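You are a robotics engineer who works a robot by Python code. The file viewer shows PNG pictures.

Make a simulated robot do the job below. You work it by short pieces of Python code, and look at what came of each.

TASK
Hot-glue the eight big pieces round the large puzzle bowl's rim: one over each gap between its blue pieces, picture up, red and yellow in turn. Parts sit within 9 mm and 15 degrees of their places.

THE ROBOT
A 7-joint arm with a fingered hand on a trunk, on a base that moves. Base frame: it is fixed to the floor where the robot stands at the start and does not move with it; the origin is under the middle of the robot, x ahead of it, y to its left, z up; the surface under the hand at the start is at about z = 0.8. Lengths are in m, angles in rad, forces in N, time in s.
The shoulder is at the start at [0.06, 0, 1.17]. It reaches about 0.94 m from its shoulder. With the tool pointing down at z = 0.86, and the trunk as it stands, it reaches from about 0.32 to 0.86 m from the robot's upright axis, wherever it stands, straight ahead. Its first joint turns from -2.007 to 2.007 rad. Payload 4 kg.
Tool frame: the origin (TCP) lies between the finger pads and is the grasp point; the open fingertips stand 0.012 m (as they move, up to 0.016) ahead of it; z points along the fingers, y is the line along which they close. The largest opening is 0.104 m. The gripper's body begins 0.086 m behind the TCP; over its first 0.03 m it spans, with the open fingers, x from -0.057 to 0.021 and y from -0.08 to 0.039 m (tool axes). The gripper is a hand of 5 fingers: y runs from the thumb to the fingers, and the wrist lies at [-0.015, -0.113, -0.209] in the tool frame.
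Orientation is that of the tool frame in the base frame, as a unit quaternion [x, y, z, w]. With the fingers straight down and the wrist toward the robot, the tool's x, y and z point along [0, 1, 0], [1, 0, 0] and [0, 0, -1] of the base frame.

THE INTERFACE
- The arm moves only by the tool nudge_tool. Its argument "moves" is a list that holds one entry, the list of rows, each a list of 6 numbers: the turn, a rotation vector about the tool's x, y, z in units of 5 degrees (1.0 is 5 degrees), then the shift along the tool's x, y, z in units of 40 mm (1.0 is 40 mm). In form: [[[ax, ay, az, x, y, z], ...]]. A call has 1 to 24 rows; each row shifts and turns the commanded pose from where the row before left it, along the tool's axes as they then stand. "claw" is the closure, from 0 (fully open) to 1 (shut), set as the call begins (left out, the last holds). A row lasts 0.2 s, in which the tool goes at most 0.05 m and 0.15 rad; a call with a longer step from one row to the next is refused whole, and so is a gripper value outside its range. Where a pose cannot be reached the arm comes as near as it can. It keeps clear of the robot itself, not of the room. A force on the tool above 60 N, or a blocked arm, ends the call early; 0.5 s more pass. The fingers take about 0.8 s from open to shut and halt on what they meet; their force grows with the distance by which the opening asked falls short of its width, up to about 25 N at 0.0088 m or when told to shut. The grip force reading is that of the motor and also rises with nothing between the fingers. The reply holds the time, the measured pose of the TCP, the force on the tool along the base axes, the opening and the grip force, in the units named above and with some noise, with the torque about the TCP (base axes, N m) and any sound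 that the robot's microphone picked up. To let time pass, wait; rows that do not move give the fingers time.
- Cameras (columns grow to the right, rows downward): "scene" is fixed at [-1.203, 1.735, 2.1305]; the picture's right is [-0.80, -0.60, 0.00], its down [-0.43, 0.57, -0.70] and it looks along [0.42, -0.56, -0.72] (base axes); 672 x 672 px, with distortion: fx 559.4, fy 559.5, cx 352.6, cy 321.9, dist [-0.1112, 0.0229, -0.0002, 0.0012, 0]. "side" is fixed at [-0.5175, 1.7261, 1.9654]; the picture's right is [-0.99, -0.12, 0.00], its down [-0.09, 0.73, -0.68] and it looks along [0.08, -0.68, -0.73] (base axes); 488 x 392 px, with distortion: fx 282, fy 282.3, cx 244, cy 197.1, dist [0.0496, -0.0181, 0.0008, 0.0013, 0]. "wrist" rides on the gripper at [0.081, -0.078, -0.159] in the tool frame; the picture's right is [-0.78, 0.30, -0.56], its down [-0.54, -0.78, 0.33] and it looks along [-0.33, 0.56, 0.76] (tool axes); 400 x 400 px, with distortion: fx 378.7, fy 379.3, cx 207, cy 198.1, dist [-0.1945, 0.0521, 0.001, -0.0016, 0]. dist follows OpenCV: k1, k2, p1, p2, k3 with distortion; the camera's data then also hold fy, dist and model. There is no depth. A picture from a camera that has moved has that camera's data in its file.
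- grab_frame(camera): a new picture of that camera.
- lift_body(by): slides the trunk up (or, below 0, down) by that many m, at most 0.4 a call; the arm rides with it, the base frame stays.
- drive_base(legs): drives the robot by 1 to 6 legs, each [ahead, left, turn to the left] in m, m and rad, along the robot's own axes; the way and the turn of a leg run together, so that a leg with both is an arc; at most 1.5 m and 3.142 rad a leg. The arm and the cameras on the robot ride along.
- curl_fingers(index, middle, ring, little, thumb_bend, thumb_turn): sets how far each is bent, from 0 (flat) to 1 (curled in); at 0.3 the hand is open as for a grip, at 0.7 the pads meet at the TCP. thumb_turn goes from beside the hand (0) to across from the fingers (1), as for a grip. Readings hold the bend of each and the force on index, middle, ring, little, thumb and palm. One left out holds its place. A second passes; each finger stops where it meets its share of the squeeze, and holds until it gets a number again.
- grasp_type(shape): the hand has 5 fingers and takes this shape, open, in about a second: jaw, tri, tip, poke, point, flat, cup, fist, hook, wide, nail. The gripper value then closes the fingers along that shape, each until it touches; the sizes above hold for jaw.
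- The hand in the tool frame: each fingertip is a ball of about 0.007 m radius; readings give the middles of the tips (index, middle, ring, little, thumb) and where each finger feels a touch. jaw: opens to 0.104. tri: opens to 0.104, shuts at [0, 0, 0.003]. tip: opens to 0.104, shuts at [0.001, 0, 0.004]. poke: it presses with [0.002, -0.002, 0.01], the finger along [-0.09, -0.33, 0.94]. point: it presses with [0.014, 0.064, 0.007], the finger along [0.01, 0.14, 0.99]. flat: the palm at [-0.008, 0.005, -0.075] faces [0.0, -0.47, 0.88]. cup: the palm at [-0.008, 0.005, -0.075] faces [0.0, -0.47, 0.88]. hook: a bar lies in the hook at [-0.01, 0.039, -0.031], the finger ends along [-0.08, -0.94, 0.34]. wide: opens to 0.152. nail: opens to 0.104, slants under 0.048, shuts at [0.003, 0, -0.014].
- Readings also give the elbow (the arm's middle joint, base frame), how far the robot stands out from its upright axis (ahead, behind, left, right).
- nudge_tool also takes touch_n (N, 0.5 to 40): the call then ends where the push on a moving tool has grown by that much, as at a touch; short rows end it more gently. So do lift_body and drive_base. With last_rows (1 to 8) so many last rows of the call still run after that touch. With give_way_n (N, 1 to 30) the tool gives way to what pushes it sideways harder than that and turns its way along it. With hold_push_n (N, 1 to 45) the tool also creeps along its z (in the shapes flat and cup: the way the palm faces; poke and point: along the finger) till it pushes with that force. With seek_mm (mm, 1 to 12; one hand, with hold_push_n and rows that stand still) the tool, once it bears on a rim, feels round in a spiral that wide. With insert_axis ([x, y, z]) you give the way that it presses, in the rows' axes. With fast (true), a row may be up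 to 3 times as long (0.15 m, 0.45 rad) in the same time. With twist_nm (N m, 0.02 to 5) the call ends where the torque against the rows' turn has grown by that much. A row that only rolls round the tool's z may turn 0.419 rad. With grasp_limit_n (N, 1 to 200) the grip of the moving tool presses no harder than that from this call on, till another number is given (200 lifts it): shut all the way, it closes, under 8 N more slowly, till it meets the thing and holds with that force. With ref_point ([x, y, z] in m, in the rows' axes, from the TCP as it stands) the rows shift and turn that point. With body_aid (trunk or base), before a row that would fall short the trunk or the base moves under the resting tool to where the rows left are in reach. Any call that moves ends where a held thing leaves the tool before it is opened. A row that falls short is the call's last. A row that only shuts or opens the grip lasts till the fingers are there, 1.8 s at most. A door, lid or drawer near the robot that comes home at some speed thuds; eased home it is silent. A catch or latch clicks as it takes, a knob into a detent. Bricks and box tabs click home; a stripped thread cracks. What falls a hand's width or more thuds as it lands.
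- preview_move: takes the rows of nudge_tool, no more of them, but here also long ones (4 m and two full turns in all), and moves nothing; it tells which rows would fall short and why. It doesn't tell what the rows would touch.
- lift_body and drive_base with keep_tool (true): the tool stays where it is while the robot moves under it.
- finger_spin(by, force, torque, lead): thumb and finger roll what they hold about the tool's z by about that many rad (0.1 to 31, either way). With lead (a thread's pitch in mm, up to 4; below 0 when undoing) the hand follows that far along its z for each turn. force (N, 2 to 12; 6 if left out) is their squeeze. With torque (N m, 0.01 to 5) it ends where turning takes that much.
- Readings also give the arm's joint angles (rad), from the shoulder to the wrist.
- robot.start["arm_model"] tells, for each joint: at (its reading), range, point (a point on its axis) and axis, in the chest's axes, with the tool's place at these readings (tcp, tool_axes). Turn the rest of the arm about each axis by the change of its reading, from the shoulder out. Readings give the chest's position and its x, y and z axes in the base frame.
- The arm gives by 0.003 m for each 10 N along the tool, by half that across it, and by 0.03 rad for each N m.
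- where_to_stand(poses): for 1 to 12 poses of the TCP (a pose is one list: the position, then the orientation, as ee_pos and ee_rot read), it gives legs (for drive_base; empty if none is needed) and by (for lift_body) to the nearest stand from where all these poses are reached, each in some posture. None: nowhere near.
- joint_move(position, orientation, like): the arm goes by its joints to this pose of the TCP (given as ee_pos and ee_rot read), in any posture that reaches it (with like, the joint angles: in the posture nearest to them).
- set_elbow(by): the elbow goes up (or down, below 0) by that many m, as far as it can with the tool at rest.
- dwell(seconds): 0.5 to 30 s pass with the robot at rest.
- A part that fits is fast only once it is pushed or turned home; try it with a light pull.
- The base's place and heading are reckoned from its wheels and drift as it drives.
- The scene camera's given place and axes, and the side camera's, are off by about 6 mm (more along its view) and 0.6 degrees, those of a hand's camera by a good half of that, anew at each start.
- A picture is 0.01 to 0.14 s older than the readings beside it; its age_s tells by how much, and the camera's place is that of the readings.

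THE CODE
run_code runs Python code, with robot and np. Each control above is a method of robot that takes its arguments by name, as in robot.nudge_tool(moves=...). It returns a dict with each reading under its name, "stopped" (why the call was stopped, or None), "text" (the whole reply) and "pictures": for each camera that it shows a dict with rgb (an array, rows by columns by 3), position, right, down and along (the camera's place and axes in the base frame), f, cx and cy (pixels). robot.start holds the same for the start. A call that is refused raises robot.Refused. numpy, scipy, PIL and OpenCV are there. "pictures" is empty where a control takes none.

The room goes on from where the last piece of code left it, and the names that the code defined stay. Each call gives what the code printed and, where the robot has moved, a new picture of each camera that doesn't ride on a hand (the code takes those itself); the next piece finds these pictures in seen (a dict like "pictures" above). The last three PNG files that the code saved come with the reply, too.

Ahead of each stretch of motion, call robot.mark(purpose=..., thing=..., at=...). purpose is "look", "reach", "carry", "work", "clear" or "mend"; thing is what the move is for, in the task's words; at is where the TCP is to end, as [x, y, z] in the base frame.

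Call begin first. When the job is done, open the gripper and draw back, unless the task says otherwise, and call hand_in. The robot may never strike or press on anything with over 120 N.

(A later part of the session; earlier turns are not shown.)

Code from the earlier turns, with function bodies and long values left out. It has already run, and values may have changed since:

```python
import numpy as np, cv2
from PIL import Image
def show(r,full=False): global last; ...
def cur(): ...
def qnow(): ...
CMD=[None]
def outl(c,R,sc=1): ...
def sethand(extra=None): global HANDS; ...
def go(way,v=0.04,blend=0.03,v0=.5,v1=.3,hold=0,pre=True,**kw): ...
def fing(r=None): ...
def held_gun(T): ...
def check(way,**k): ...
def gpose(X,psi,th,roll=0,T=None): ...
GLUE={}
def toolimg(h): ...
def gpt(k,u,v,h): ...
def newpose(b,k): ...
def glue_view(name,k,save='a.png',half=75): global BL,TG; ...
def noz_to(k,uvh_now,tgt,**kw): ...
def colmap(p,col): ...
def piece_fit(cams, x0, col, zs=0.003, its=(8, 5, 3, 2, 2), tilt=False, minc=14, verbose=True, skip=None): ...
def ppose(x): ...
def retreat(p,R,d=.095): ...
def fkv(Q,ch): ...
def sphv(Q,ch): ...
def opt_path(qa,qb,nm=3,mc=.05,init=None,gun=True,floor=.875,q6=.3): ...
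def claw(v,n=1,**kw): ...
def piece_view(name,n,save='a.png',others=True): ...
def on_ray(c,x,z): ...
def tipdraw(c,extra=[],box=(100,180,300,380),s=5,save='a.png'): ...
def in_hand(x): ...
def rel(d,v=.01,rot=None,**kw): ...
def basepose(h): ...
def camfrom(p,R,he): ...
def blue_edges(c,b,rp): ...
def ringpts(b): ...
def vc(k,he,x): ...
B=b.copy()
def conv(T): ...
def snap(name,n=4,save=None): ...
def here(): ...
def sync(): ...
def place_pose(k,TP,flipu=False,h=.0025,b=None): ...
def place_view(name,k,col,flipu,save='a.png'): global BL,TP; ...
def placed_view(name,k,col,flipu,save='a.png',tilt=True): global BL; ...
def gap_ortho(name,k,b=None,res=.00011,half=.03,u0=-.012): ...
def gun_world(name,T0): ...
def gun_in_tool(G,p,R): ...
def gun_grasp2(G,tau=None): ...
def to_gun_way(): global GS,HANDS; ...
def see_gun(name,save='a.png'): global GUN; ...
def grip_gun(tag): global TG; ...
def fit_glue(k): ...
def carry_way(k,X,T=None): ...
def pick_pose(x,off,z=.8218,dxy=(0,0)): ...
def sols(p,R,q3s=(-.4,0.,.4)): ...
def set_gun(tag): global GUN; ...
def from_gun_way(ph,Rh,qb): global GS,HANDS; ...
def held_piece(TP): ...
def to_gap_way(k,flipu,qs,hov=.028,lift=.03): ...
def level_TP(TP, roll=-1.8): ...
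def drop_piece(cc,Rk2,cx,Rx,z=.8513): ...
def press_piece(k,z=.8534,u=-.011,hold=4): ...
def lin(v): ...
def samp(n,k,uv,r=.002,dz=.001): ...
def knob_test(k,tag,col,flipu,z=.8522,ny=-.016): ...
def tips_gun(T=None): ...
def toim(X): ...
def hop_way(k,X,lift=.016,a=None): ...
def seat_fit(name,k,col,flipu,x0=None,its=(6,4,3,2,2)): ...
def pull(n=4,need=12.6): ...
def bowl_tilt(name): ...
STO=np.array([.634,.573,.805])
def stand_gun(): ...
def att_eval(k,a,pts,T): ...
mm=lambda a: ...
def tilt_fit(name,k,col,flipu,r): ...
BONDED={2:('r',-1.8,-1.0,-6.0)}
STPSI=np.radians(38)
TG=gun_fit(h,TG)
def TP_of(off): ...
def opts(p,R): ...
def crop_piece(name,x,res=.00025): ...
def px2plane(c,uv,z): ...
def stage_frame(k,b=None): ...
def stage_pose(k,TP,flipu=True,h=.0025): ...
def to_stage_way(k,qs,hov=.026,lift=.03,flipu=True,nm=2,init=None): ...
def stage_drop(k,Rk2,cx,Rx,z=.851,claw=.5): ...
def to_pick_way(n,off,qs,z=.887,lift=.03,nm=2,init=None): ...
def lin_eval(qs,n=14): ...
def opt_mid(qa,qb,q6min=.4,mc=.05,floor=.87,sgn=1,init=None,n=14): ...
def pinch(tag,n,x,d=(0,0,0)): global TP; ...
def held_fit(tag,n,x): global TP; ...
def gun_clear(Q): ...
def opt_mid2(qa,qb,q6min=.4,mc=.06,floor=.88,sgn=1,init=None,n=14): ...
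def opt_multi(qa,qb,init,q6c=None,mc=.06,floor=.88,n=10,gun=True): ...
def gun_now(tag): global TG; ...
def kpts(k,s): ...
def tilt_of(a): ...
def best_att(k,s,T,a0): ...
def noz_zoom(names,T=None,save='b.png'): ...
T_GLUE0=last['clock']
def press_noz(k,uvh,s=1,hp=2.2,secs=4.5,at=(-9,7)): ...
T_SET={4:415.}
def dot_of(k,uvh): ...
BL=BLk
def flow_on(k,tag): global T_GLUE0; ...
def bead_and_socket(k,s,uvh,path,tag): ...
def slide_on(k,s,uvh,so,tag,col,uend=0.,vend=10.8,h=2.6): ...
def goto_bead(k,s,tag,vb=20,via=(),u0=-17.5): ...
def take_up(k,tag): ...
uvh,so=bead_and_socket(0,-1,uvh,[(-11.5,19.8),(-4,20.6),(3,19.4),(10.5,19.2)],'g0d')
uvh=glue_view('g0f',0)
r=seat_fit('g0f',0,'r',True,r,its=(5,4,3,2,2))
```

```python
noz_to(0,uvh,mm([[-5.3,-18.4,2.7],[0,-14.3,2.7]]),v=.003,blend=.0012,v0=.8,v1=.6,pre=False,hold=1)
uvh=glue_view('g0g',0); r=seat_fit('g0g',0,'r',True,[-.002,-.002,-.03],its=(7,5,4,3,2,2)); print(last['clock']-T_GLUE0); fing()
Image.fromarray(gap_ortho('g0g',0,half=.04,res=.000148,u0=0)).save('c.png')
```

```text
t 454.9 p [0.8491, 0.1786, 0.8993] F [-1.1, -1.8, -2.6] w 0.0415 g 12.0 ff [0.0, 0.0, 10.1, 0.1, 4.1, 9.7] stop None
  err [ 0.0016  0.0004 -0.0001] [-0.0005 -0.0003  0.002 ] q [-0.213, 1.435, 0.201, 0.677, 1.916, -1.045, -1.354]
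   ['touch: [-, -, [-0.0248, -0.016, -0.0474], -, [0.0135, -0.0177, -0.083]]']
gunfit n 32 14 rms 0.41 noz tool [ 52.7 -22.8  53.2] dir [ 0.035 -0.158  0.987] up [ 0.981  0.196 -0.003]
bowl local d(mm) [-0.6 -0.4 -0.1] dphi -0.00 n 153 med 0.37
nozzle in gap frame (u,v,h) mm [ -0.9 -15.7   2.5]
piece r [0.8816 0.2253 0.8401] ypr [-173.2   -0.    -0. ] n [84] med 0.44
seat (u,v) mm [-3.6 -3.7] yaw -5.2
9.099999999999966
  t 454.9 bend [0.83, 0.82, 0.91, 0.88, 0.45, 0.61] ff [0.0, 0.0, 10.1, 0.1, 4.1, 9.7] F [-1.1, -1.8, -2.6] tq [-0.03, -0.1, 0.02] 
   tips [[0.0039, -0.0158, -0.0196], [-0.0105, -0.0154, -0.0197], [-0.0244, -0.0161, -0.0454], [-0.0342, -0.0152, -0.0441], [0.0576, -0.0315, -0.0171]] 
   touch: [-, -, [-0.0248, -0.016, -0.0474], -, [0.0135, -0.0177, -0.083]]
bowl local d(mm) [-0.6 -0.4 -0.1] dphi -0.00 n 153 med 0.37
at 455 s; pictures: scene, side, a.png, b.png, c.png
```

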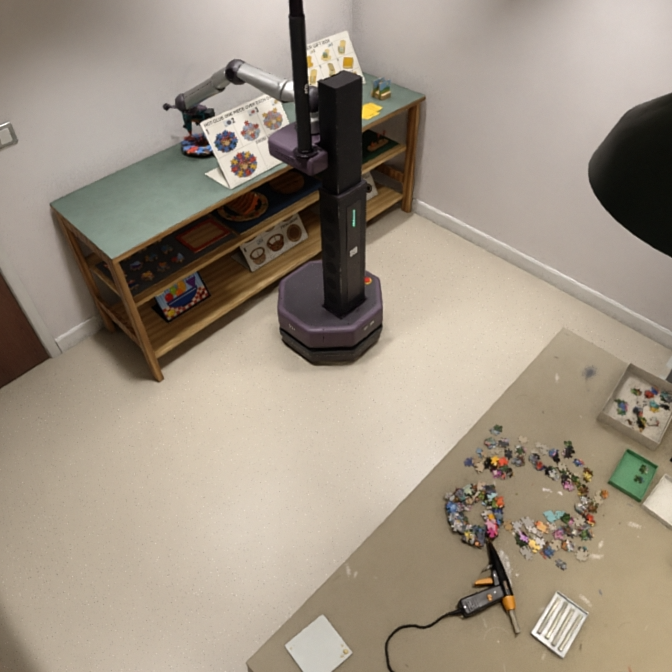

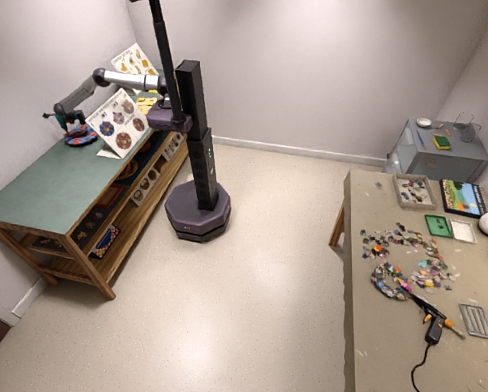

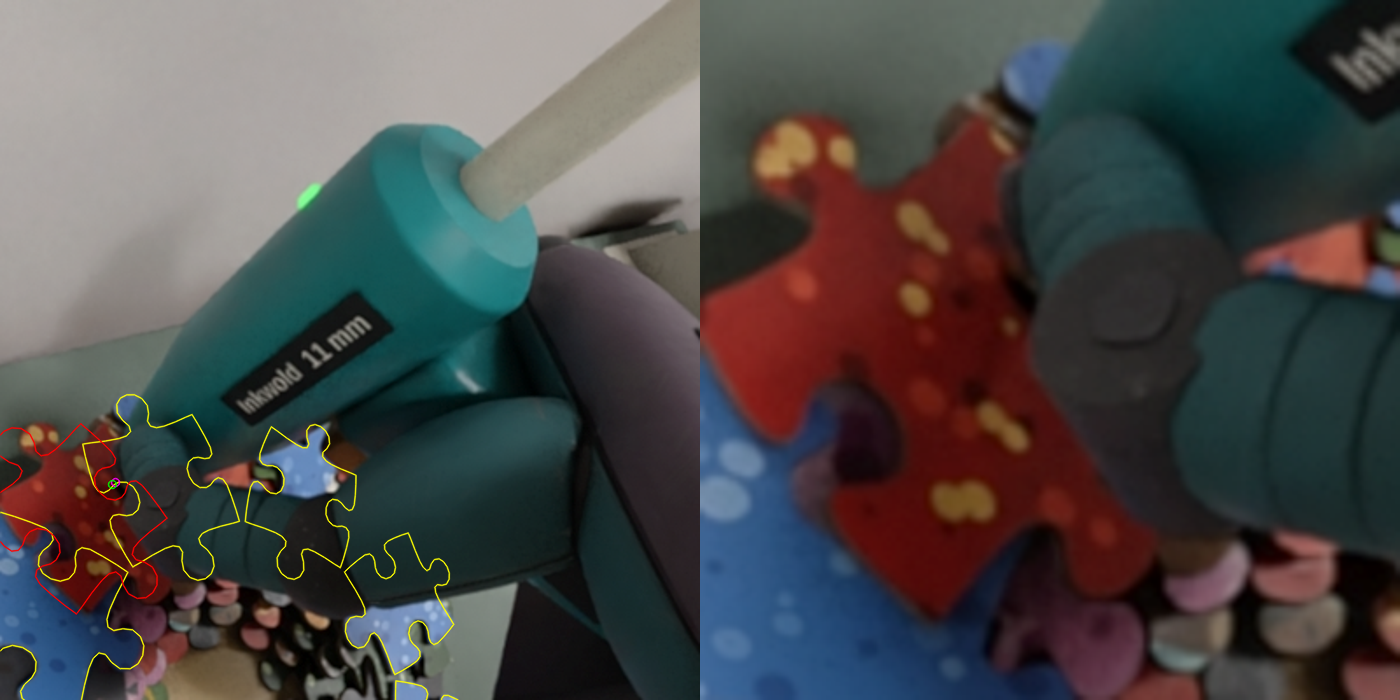

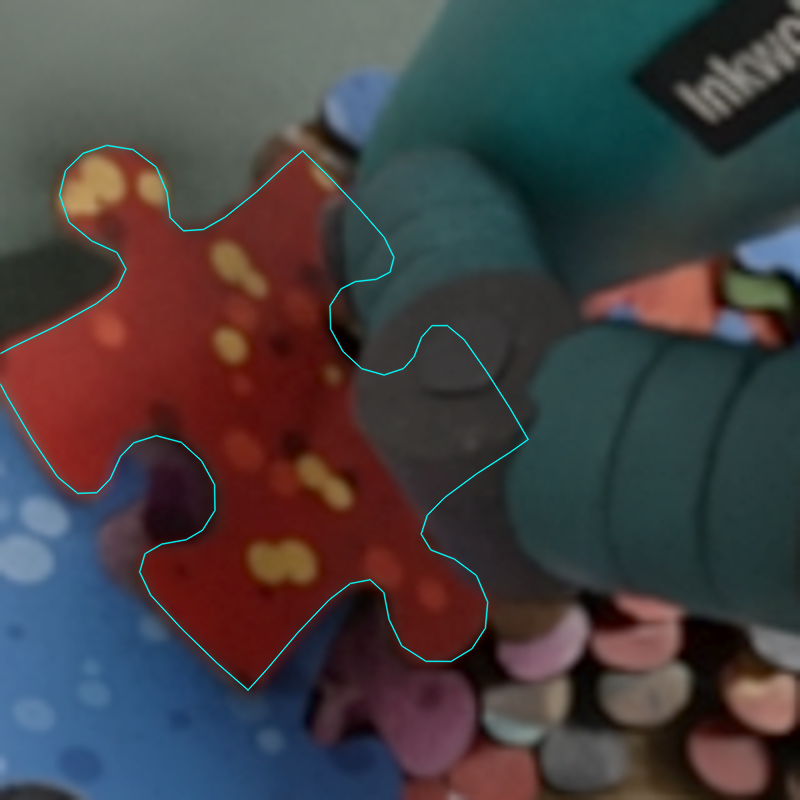

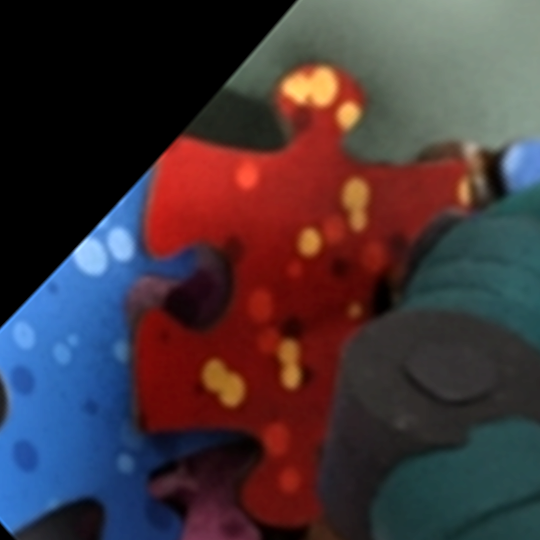

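```python
tgt=[-11,-9,3.6]
robot.mark(purpose='work',thing='press the piece into the glue',at=(CMD[0][0]+newpose(B,0)[1]@(mm(tgt)-uvh)).round(3).tolist())
u1=uvh+mm([.9,1.2,0])
noz_to(0,u1,mm([[-3.5,-18,4],[-4,-18,8],[-11,-9,8],tgt]),v=.007,blend=.002,v0=.5,v1=.3,pre=False,hold=2); fing()
show(robot.dwell(seconds=4.5)); fing()
uvh=glue_view('g0h',0); r=seat_fit('g0h',0,'r',True,r,its=(5,4,3,2,2)); BONDED[0]=('r',*(r[:2]*1e3).round(1),round(np.degrees(r[2]),1))
```

```text
t 456.4 p [0.8377, 0.1807, 0.901] F [-1.7, -0.1, 0.8] w 0.0418 g 12.1 ff [0.0, 0.0, 10.1, 0.1, 4.3, 10.3] stop None
  err [ 0.0021 -0.0007  0.0005] [ 0.0031 -0.0053  0.0046] q [-0.215, 1.389, 0.192, 0.77, 1.899, -1.028, -1.295]
   ['touch: [-, -, [-0.0259, -0.0157, -0.0473], -, [0.0138, -0.0179, -0.085]]']
  t 456.4 bend [0.83, 0.82, 0.91, 0.88, 0.45, 0.61] ff [0.0, 0.0, 10.1, 0.1, 4.3, 10.3] F [-0.35, -0.28, -1.3] tq [0.05, -0.24, 0.02] 
   tips [[0.0039, -0.0158, -0.0196], [-0.0105, -0.0154, -0.0197], [-0.0244, -0.0161, -0.0454], [-0.0342, -0.0152, -0.0441], [0.0576, -0.0315, -0.0171]] 
   touch: [-, -, [-0.0259, -0.0157, -0.0473], -, [0.0138, -0.0179, -0.085]]
t 460.9 p [0.8376, 0.1809, 0.9008] F [-1.5, -0.7, -0.4] w 0.0418 g 12.5 ff [0.1, 0.0, 10.0, 0.0, 4.4, 10.6] stop None
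  t 460.9 bend [0.83, 0.82, 0.91, 0.88, 0.45, 0.61] ff [0.1, 0.0, 10.0, 0.0, 4.4, 10.6] F [-1.15, -0.6, 0.3] tq [0.07, -0.23, -0.03] 
   tips [[0.0039, -0.0158, -0.0196], [-0.0105, -0.0154, -0.0197], [-0.0244, -0.0161, -0.0454], [-0.0342, -0.0152, -0.0441], [0.0576, -0.0315, -0.0171]] 
   touch: [-, -, [-0.0255, -0.0155, -0.0473], -, [0.0136, -0.0185, -0.0847]]
gunfit n 32 14 rms 0.48 noz tool [ 53.7 -22.6  52.4] dir [ 0.041 -0.155  0.987] up [ 0.98   0.198 -0.01 ]
bowl local d(mm) [-0.8 -0.3  0. ] dphi 0.20 n 171 med 0.36
nozzle in gap frame (u,v,h) mm [-10.7  -9.6   5.2]
piece r [0.8814 0.2254 0.8402] ypr [-172.6   -0.    -0. ] n [76] med 0.45
seat (u,v) mm [-3.7 -4. ] yaw -4.8
at 461 s; pictures: scene, side, a.png, b.png
```

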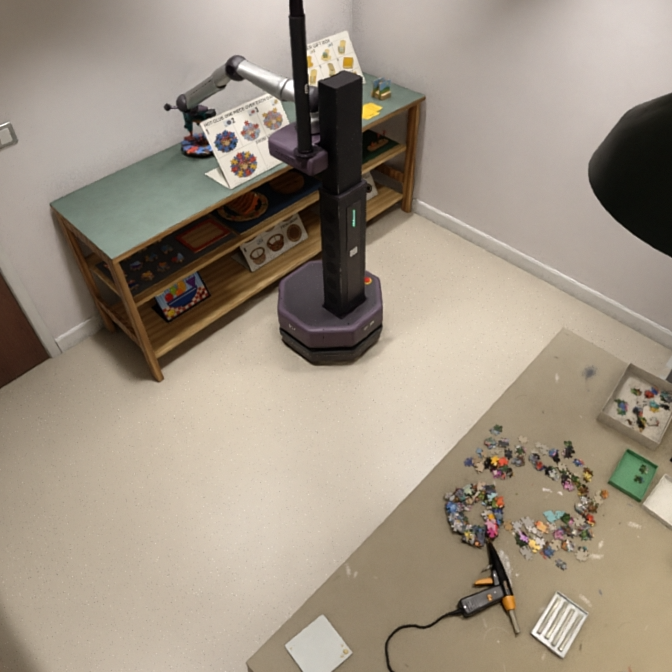

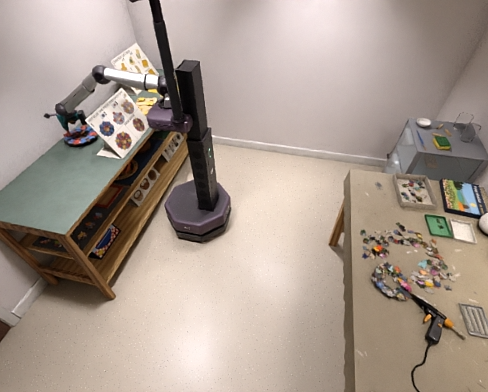

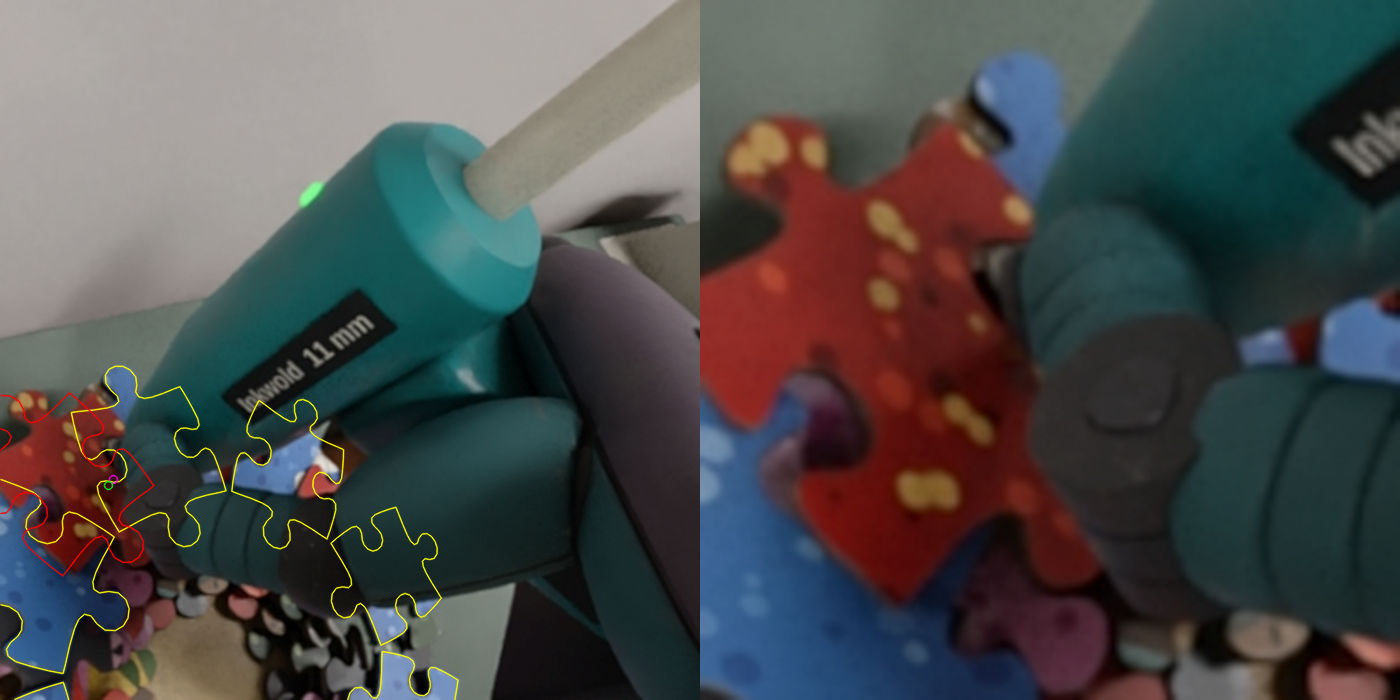

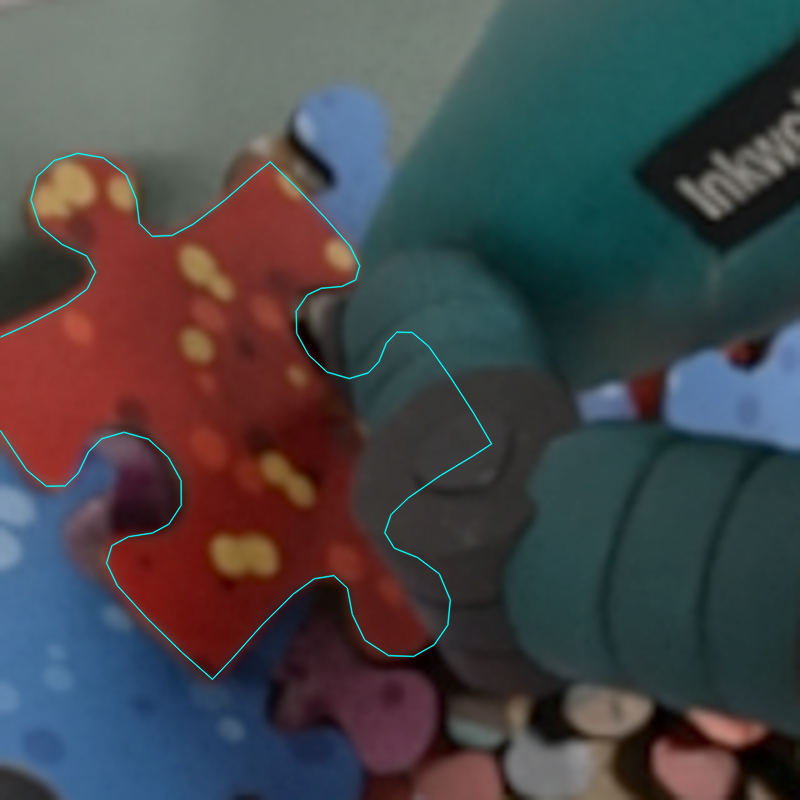

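```python
B[:]=BL; B[2]=.8379
def knob_xy(k,a=28.):
    c_,u,v,y=BONDED[k]; return np.array([u+a*np.cos(np.radians(y)),v+a*np.sin(np.radians(y))])
def knob_hover(k,tag,via=(),att=None):
    sync(); sethand(held_gun(TG)); kx=knob_xy(k); a=GLUE[k] if att is None else att; pe,Re=gpose(gpt(k,*(kx*1e-3),.0095),*a); p,R=CMD[0]
    way=[(p+[0,0,.012],R)]+list(via)+[(pe+[0,0,.005],Re),(pe,Re)]
    _,ps,o=check(way,v=.03,blend=.01); assert o[:,1].min()>.02 and o[:,2].min()>.008 and o[:,0].max()<.001
    robot.mark(purpose='work',thing='check the bond of the piece',at=(pe-[0,0,.006]).round(3).tolist())
    go(way,v=.03,blend=.01,v0=.25,v1=.15); sync(); return glue_view(tag,k)
def knob_press(k,uvh,tag,hp=3.7):
    c_,u,v,y=BONDED[k]; r0=[u*1e-3,v*1e-3,np.radians(y)]
    noz_to(k,uvh,[mm([*knob_xy(k),6]),mm([*knob_xy(k),hp])],v=.0025,blend=.001,v0=1,v1=.5,pre=False,hold=3); F=last.get('mean force')
    uvh=glue_view(tag,k); print('mean force',F,'-> push %.1f N'%(F[2]+3.65))
    try: tilt_fit(tag,k,c_,True,r0)
    except Exception as e: print(e)
    return uvh
for k in (6,4,0): print(k,att_eval(k,GLUE[k],[(*(knob_xy(k)*1e-3),.004)],TG).round(3))
uvh=knob_hover(6,'k6a'); r=seat_fit('k6a',6,'r',True,[.0007,.0006,.026])
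```

```text
6 [[ 0.     0.069  0.085  1.05  -0.887]]
4 [[ 0.     0.017  0.191  1.369 -1.167]]
0 [[ 0.     0.05   0.02   0.393 -1.097]]
7 rows; ikerr 0.0002 clear card/wall/table/bowl [0.0727 0.0564 0.0462 0.0063] q [-0.03  1.24  0.15  1.05  1.88 -0.89 -1.23] maxdq [0.04 0.03 0.01 0.06 0.   0.03 0.02] q2max 1.36
t 463.1 p [0.787, 0.0664, 0.9041] F [-0.3, 0.6, -3.9] w 0.0418 g 11.5 ff [0.0, 0.1, 10.9, 0.1, 4.5, 9.0] stop None
  err [ 0.0001 -0.0001 -0.0007] [-0.003   0.0005  0.0022] q [-0.031, 1.23, 0.145, 1.07, 1.883, -0.885, -1.222]
   ['touch: [-, -, [-0.0249, -0.0156, -0.0465], -, [0.0139, -0.0183, -0.0841]]']
gunfit n 32 10 rms 0.42 noz tool [ 53.4 -22.5  52.5] dir [ 0.037 -0.153  0.987] up [ 0.982  0.191 -0.008]
bowl local d(mm) [-0.1  0.1 -0.2] dphi 0.24 n 67 med 0.31
nozzle in gap frame (u,v,h) mm [29.4  0.7  8.6]
piece r [0.8205 0.1287 0.84  ] ypr [103.4   0.   -0. ] n [84] med 0.31
seat (u,v) mm [1.3 0.6] yaw 1.0
at 463 s; pictures: scene, side, a.png, b.png
```

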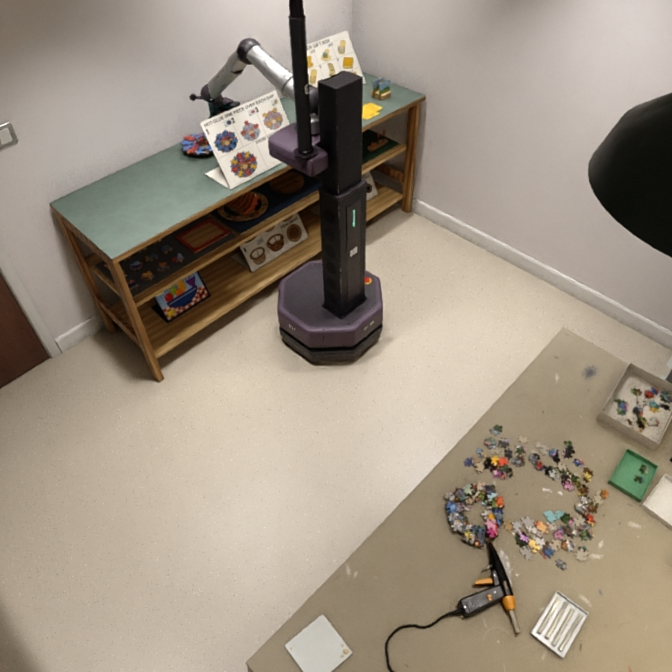

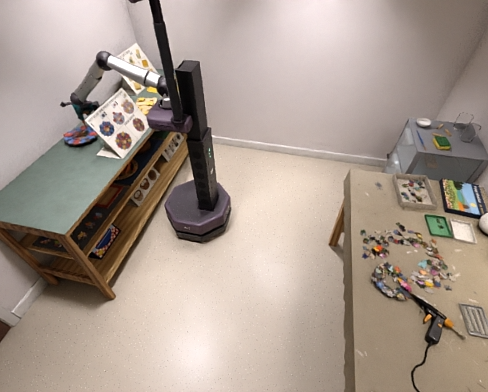

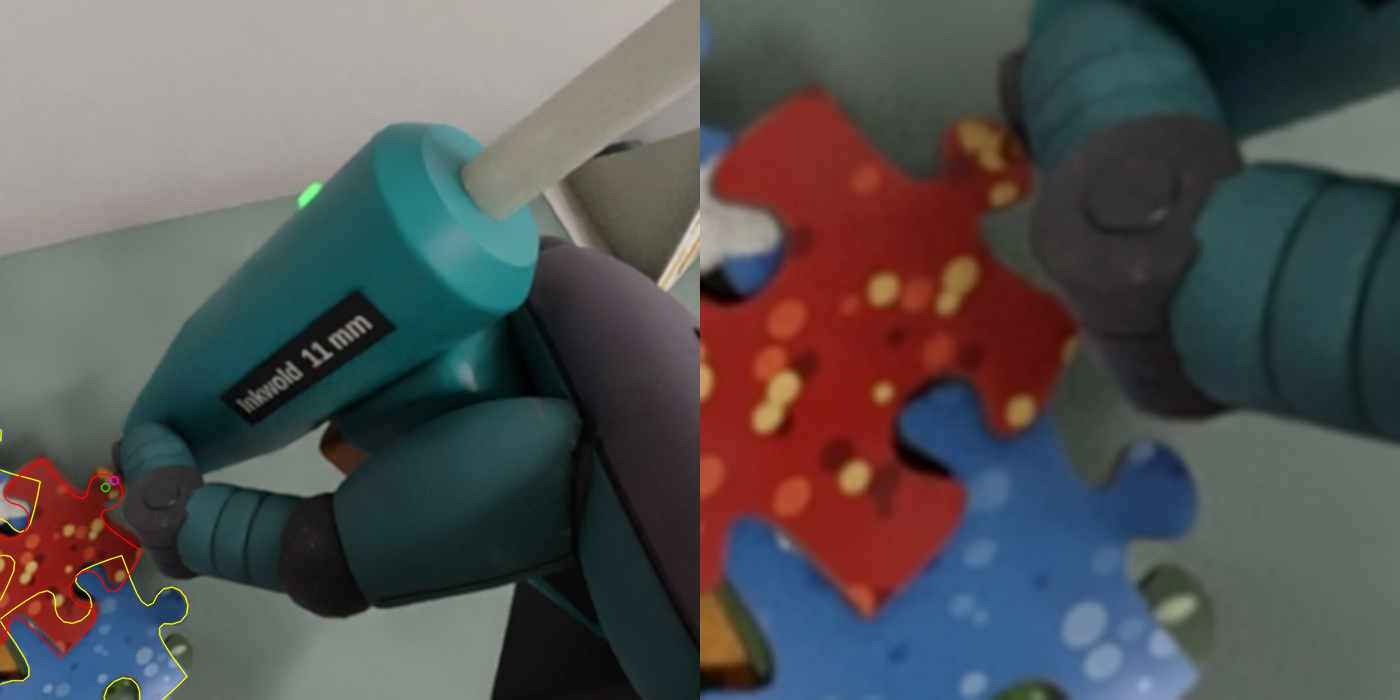

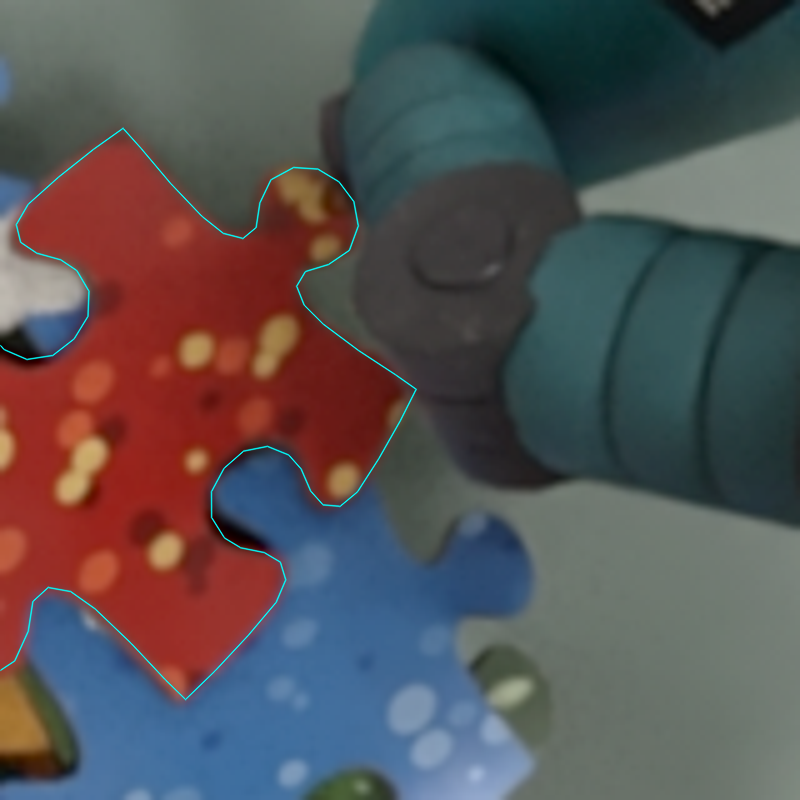

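```python
import inspect
robot.mark(purpose='work',thing='check the bond of the red piece',at=(cur()[0]-[0,0,.005]).round(3).tolist())
uvh=knob_press(6,uvh,'k6b')
```

```text
t 464.4 p [0.7871, 0.0676, 0.8995] F [-0.2, -0.5, -1.1] w 0.0418 g 11.9 ff [0.1, 0.1, 10.3, 0.0, 4.4, 10.0] stop None
  err [-0.0003  0.0005  0.0006] [ 0.001  -0.0027  0.0016] q [-0.031, 1.239, 0.145, 1.063, 1.88, -0.883, -1.216]
   ['touch: [-, -, [-0.0249, -0.0161, -0.0469], -, [0.0141, -0.0177, -0.0847]]']
gunfit n 32 10 rms 0.35 noz tool [ 53.4 -22.3  52.6] dir [ 0.039 -0.154  0.987] up [ 0.981  0.192 -0.009]
bowl local d(mm) [-0.6  0.2  0.2] dphi 0.39 n 67 med 0.26
nozzle in gap frame (u,v,h) mm [28.9  1.1  4.5]
mean force [-0.76, -0.55, -1.86] -> push 1.8 N
piece r [0.8201 0.1286 0.8398] ypr [103.9  -0.   -2.7] n [87] med 0.35
k6b [1.5 0.3 1.6] [ 1.4 -0.  -2.7]
at 464 s; pictures: scene, side, a.png
```

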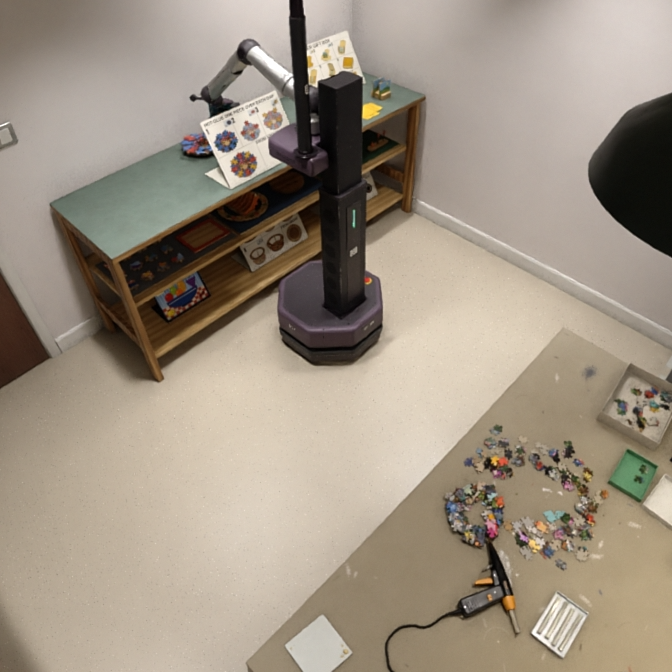

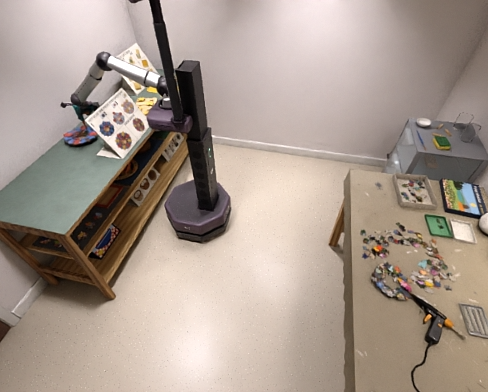

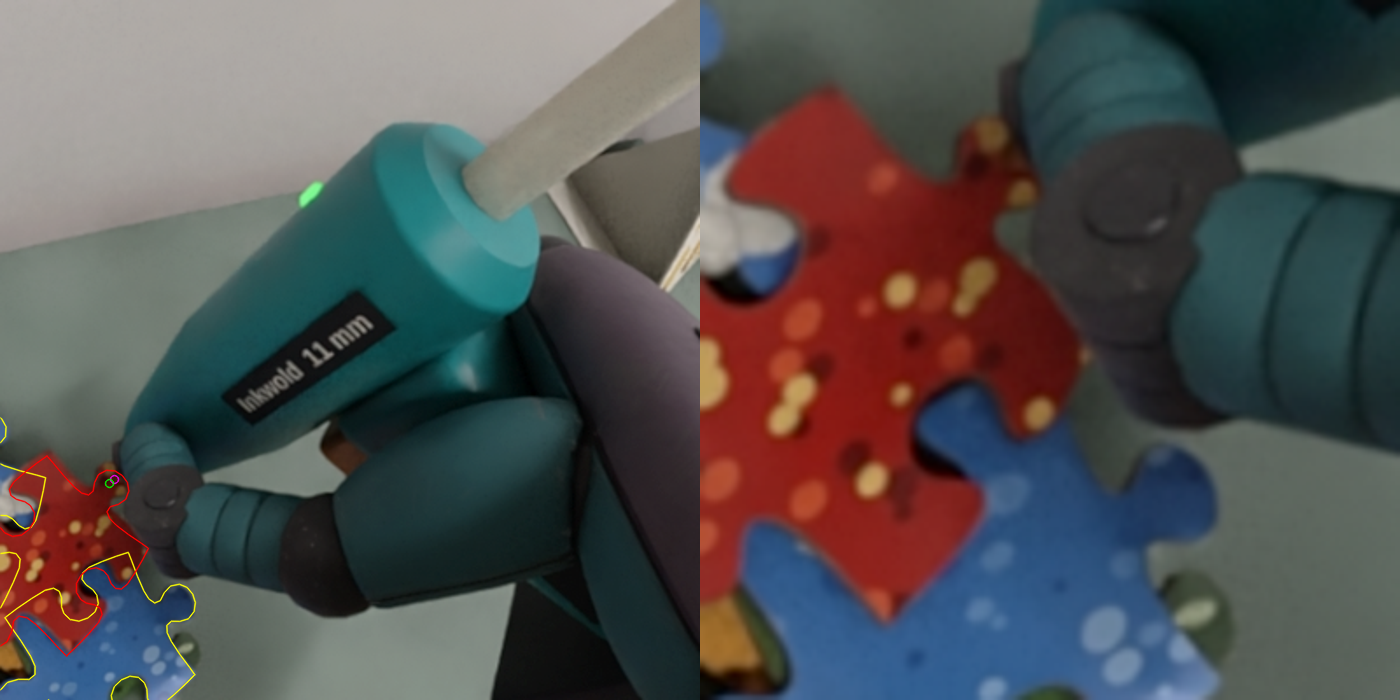

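```python
print(STO,np.degrees(STPSI),qnow())
```

```text
[0.634 0.573 0.805] 38.0 [-0.031  1.239  0.145  1.063  1.88  -0.883 -1.216]
at 464 s; pictures: none, as the robot has not moved
```

```python
sync(); sethand(held_gun(TG))
kx=knob_xy(4); print(kx, gpt(4,*(kx*1e-3),.004))
for psi in [-40,-25,-10,5,20,40]:
    for th in [90,97,104]:
        o=att_eval(4,[psi,th,0],[(kx[0]*1e-3,kx[1]*1e-3,.004)],TG)[0]
        print(psi,th,o.round(3))
print(outl(np.zeros(3),np.eye(3)).shape)
O=outl(np.zeros(3),np.eye(3)); print((O[::max(1,len(O)//60),:2]*1e3).round(1).tolist())
```

```text
[29.3666  2.1678] [0.6907 0.1861 0.8419]
-40 90 [ 0.     0.03   0.161  1.048 -1.527]
-40 97 [ 0.     0.036  0.141  0.945 -1.603]
-40 104 [ 0.     0.046  0.121  0.814 -1.699]
-25 90 [ 0.     0.021  0.181  1.239 -1.351]
-25 97 [ 0.     0.029  0.158  1.124 -1.434]
-25 104 [ 0.     0.041  0.135  0.985 -1.537]
-10 90 [ 0.     0.002  0.204  1.408 -1.175]
-10 97 [ 0.     0.029  0.18   1.288 -1.26 ]
-10 104 [ 0.     0.041  0.156  1.148 -1.366]
5 90 [ 0.    -0.021  0.228  1.552 -1.005]
5 97 [ 0.     0.008  0.205  1.434 -1.086]
5 104 [ 0.     0.036  0.182  1.299 -1.189]
20 90 [ 0.    -0.034  0.231  1.666 -0.846]
20 97 [ 0.    -0.01   0.215  1.557 -0.916]
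20 104 [ 0.     0.015  0.2    1.434 -1.013]
40 90 [ 0.    -0.038  0.231  1.759 -0.654]
40 97 [ 0.    -0.024  0.219  1.675 -0.702]
40 104 [ 0.    -0.006  0.208  1.578 -0.785]
(89, 3)
[[34.0, 0.0], [33.4, 2.8], [31.5, 5.0], [28.5, 6.0], [25.5, 5.2], [23.0, 3.7], [21.0, 4.0], [19.9, 6.0], [19.7, 9.0], [20.1, 14.0], [20.8, 19.0], [21.1, 21.9], [17.0, 22.6], [12.0, 23.2], [7.5, 23.5], [5.0, 22.9], [3.9, 21.3], [4.2, 19.3], [5.4, 17.0], [5.7, 15.0], [4.9, 12.6], [2.8, 10.9], [0.0, 10.4], [-2.8, 10.9], [-4.9, 12.6], [-5.7, 15.0], [-5.4, 17.0], [-4.2, 19.3], [-3.9, 21.3], [-5.0, 22.9], [-7.5, 23.5], [-12.0, 23.2], [-17.0, 22.6], [-21.1, 21.9], [-20.8, 19.0], [-20.1, 14.0], [-19.7, 9.0], [-19.9, 6.0], [-21.0, 4.0], [-23.0, 3.7], [-25.5, 5.2], [-28.5, 6.0], [-31.5, 5.0], [-33.4, 2.8], [-34.0, 0.0], [-33.4, -2.8], [-31.5, -5.0], [-28.5, -6.0], [-25.5, -5.2], [-23.0, -3.7], [-21.0, -4.0], [-19.9, -6.0], [-19.7, -9.0], [-20.1, -14.0], [-20.8, -19.0], [-21.1, -21.9], [-17.0, -22.6], [-12.0, -23.2], [-7.5, -23.5], [-5.0, -22.9], [-3.9, -21.3], [-4.2, -19.3], [-5.4, -17.0], [-5.7, -15.0], [-4.9, -12.6], [-2.8, -10.9], [0.0, -10.4], [2.8, -10.9], [4.9, -12.6], [5.7, -15.0], [5.4, -17.0], [4.2, -19.3], [3.9, -21.3], [5.0, -22.9], [7.5, -23.5], [12.0, -23.2], [17.0, -22.6], [21.1, -21.9], [20.8, -19.0], [20.1, -14.0], [19.7, -9.0], [19.9, -6.0], [21.0, -4.0], [23.0, -3.7], [25.5, -5.2], [28.5, -6.0], [31.5, -5.0], [33.4, -2.8], [34.0, 0.0]]
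at 464 s; pictures: none, as the robot has not moved
```

```python
B[:]=BL; B[2]=.8379
BONDED[6]=('r',1.5,0.3,1.4)
uvh=knob_hover(4,'k4a',att=[-16,103,0])
r=seat_fit('k4a',4,'r',True,[.0014,.0008,np.radians(2.8)],its=(6,4,3,2,2))
```

```text
9 rows; ikerr 0.0001 clear card/wall/table/bowl [0.0356 0.091  0.0461 0.0062] q [-0.17  1.2   0.25  1.11  2.26 -1.46 -1.  ] maxdq [0.02 0.01 0.01 0.01 0.05 0.09 0.04] q2max 1.21
t 466.8 p [0.6516, 0.1735, 0.9134] F [-0.8, -0.1, -4.1] w 0.0418 g 11.8 ff [0.0, 0.0, 10.9, 0.0, 4.4, 8.9] stop None
  err [-0.      0.0012 -0.0007] [-0.0091  0.0057  0.0026] q [-0.169, 1.204, 0.25, 1.107, 2.251, -1.471, -1.0]
   ['touch: [-, -, [-0.0245, -0.0163, -0.0468], -, [0.0138, -0.0183, -0.0833]]']
gunfit n 32 11 rms 0.32 noz tool [ 54.1 -23.7  53.5] dir [ 0.046 -0.17   0.984] up [ 0.983  0.182 -0.014]
bowl local d(mm) [-1.2 -0.3 -0.8] dphi -0.42 n 77 med 0.35
nozzle in gap frame (u,v,h) mm [27.4  1.5  8.3]
piece r [0.716  0.1931 0.8394] ypr [14.4 -0.   0. ] n [40] med 0.27
seat (u,v) mm [1.5 1. ] yaw 2.2
at 467 s; pictures: scene, side, a.png, b.png
```

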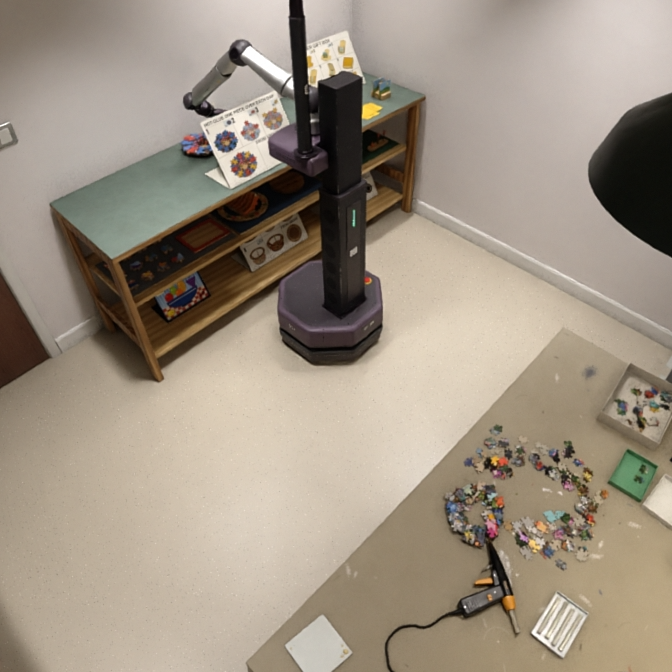

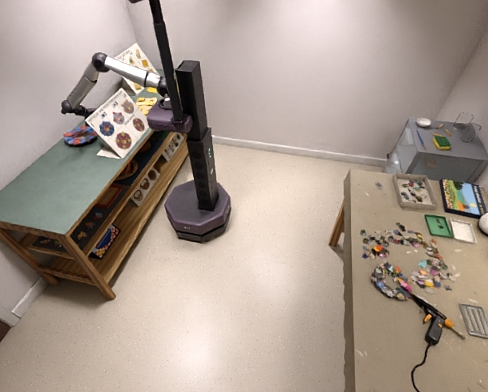

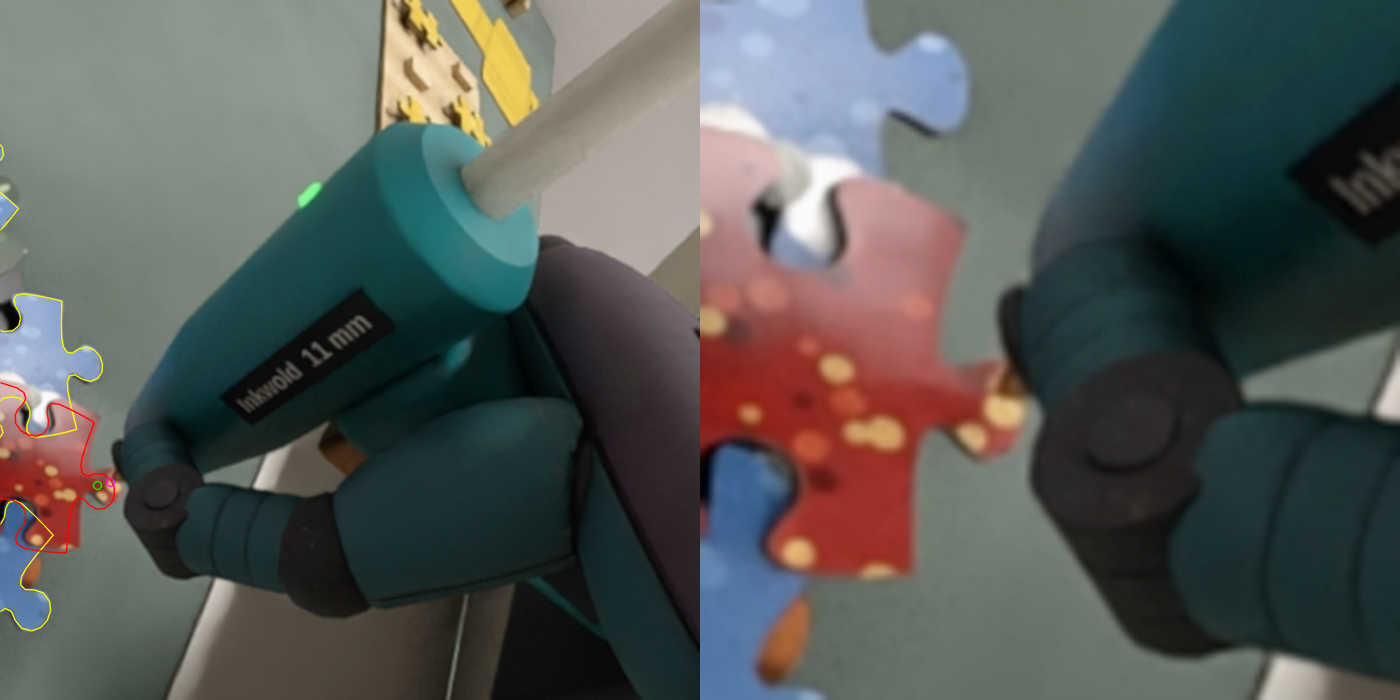

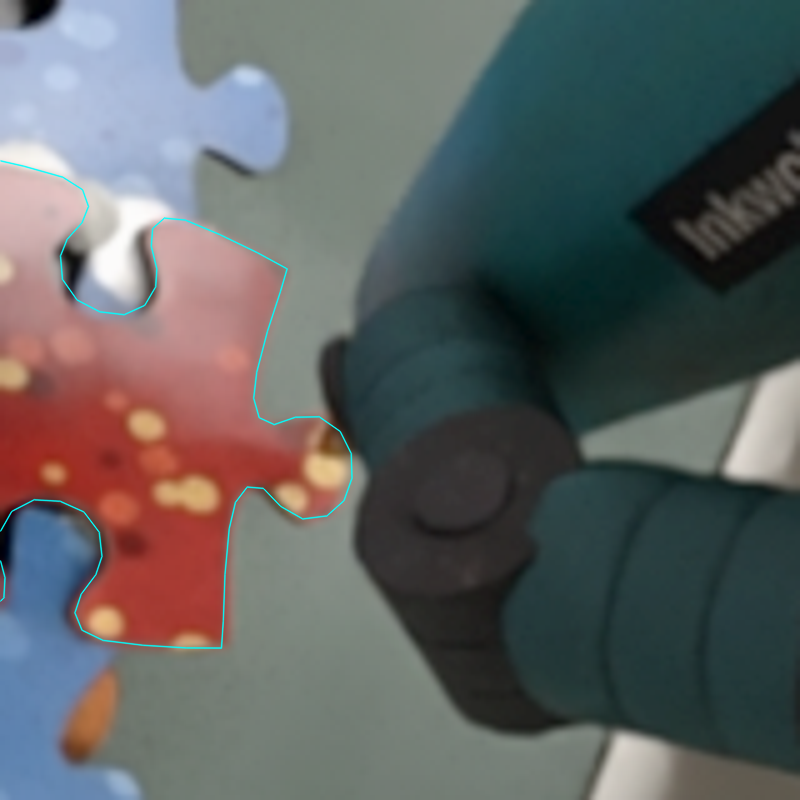

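```python
BONDED[4]=('r',1.5,1.0,2.2)
uvh=knob_press(4,uvh,'k4b',hp=3.5)
```

```text
t 468.3 p [0.6493, 0.1717, 0.9089] F [-0.3, -0.2, -0.4] w 0.0419 g 12.3 ff [0.1, 0.1, 10.3, 0.0, 4.5, 10.0] stop None
  err [-0.0008 -0.0004  0.0001] [ 0.0027 -0.0089  0.0008] q [-0.164, 1.204, 0.25, 1.124, 2.246, -1.45, -0.983]
   ['touch: [-, -, [-0.0268, -0.0156, -0.0463], -, [0.0145, -0.0186, -0.0851]]']
gunfit n 30 11 rms 0.35 noz tool [ 54.1 -23.7  53. ] dir [ 0.045 -0.169  0.985] up [ 0.984  0.18  -0.014]
bowl local d(mm) [-1.   0.2 -0.5] dphi -0.25 n 78 med 0.31
nozzle in gap frame (u,v,h) mm [29.3  2.1  4.6]
mean force [-0.21, 0.14, -0.81] -> push 2.8 N
piece r [0.7161 0.1932 0.8396] ypr [14.7 -1.2  0.2] n [41] med 0.23
k4b [1.6 1.1 2.2] [ 2.3 -1.2  0.2]
at 468 s; pictures: scene, side, a.png
```

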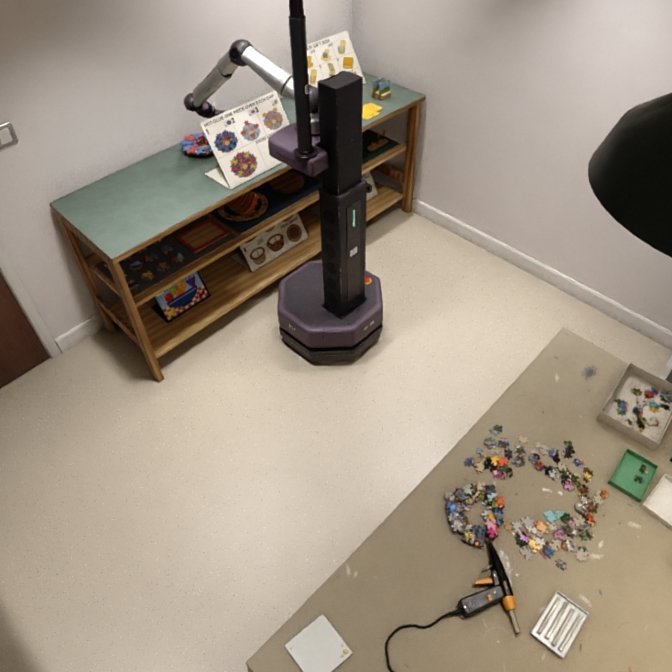

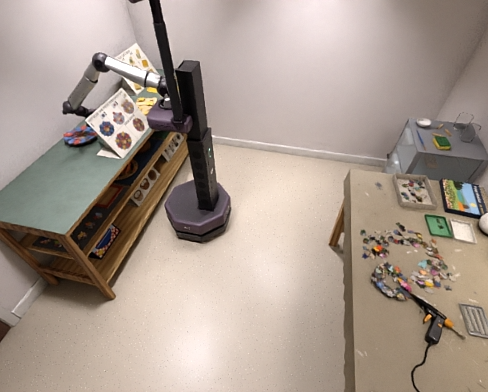

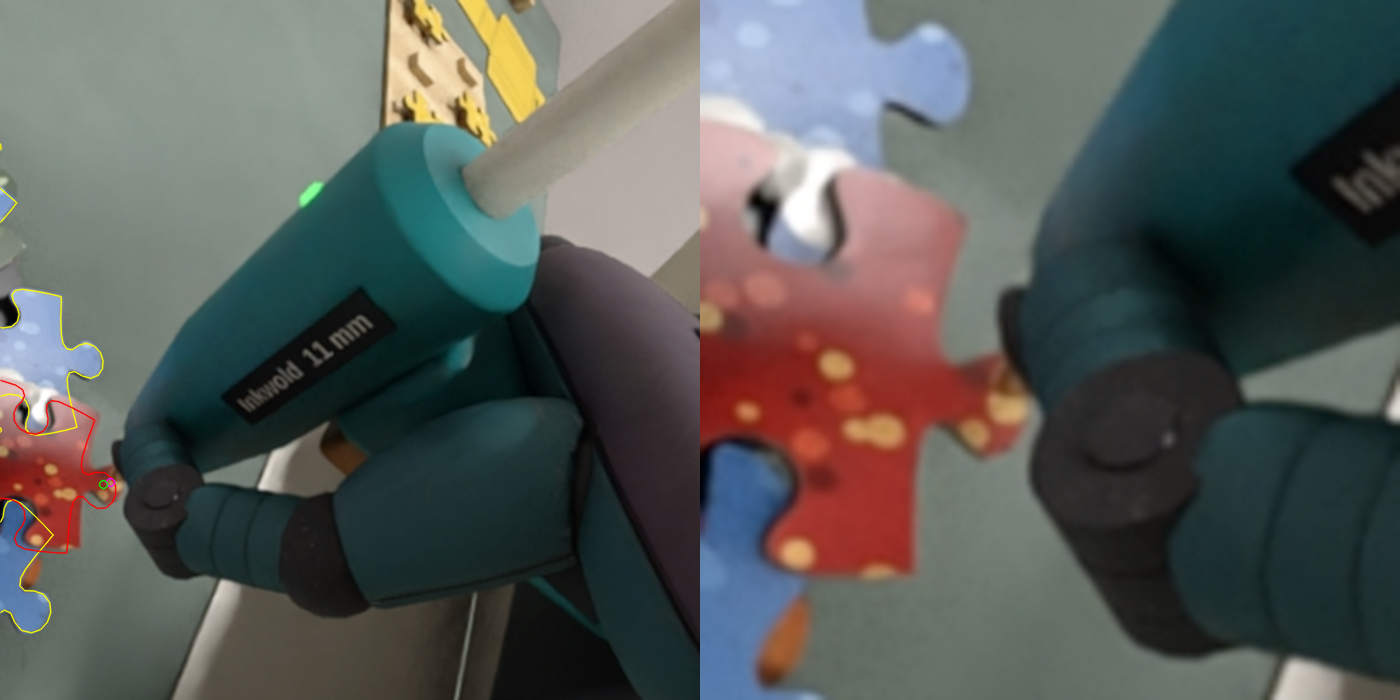

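```python
kx=knob_xy(0); print(kx, gpt(0,*(kx*1e-3),.004))
for psi in [5,20,35]:
    for th in [80,85,90]:
        o=att_eval(0,[psi,th,0],[(kx[0]*1e-3,kx[1]*1e-3,.004)],TG)[0]
        print(psi,th,o.round(3))
```

```text
[24.2018 -6.343 ] [0.9085 0.2299 0.8419]
5 80 [ 0.     0.042  0.035  0.448 -1.206]
5 85 [ 0.013  0.002  0.033  0.05  -1.373]
5 90 [ 0.224 -0.004  0.048  0.05  -1.484]
20 80 [ 0.     0.056  0.033  0.739 -0.913]
20 85 [ 0.     0.057  0.027  0.584 -1.008]
20 90 [ 0.     0.046  0.02   0.349 -1.134]
35 80 [ 0.     0.058  0.031  0.872 -0.652]
35 85 [ 0.     0.066  0.026  0.761 -0.739]
35 90 [ 0.     0.067  0.021  0.619 -0.844]
at 468 s; pictures: none, as the robot has not moved
```

```python
uvh=knob_hover(0,'k0a',att=[22,83,0],via=[gpose([.80,.21,.859],8,92,0)])
r=seat_fit('k0a',0,'r',True,[-.0037,-.004,np.radians(-4.8)],its=(6,4,3,2,2)); print(last['clock']-T_SET[0])
```

```text
11 rows; ikerr 0.0 clear card/wall/table/bowl [0.0362 0.0292 0.0462 0.0063] q [-0.2   1.43  0.21  0.69  1.9  -0.95 -1.27] maxdq [0.01 0.04 0.01 0.08 0.05 0.06 0.04] q2max 1.43
t 471.2 p [0.867, 0.1865, 0.8982] F [-0.8, 0.2, -4.2] w 0.0418 g 12.2 ff [0.0, 0.1, 11.0, 0.0, 4.4, 8.8] stop None
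  err [ 0.0008 -0.0014 -0.0016] [-0.0011  0.0006 -0.0014] q [-0.197, 1.424, 0.216, 0.695, 1.883, -0.955, -1.267]
   ['touch: [-, -, [-0.0255, -0.0161, -0.047], -, [0.0147, -0.0179, -0.0835]]']
gunfit n 32 14 rms 0.33 noz tool [ 53.4 -22.8  53.2] dir [ 0.039 -0.16   0.986] up [ 0.982  0.186 -0.009]
bowl local d(mm) [1.1 0.5 0.2] dphi -0.17 n 161 med 0.35
nozzle in gap frame (u,v,h) mm [23.2 -8.6  7.3]
piece r [0.8814 0.2261 0.8404] ypr [-172.8   -0.    -0. ] n [72] med 0.45
seat (u,v) mm [-4.2 -4.1] yaw -5.2
19.19999999999999
at 471 s; pictures: scene, side, a.png, b.png
```

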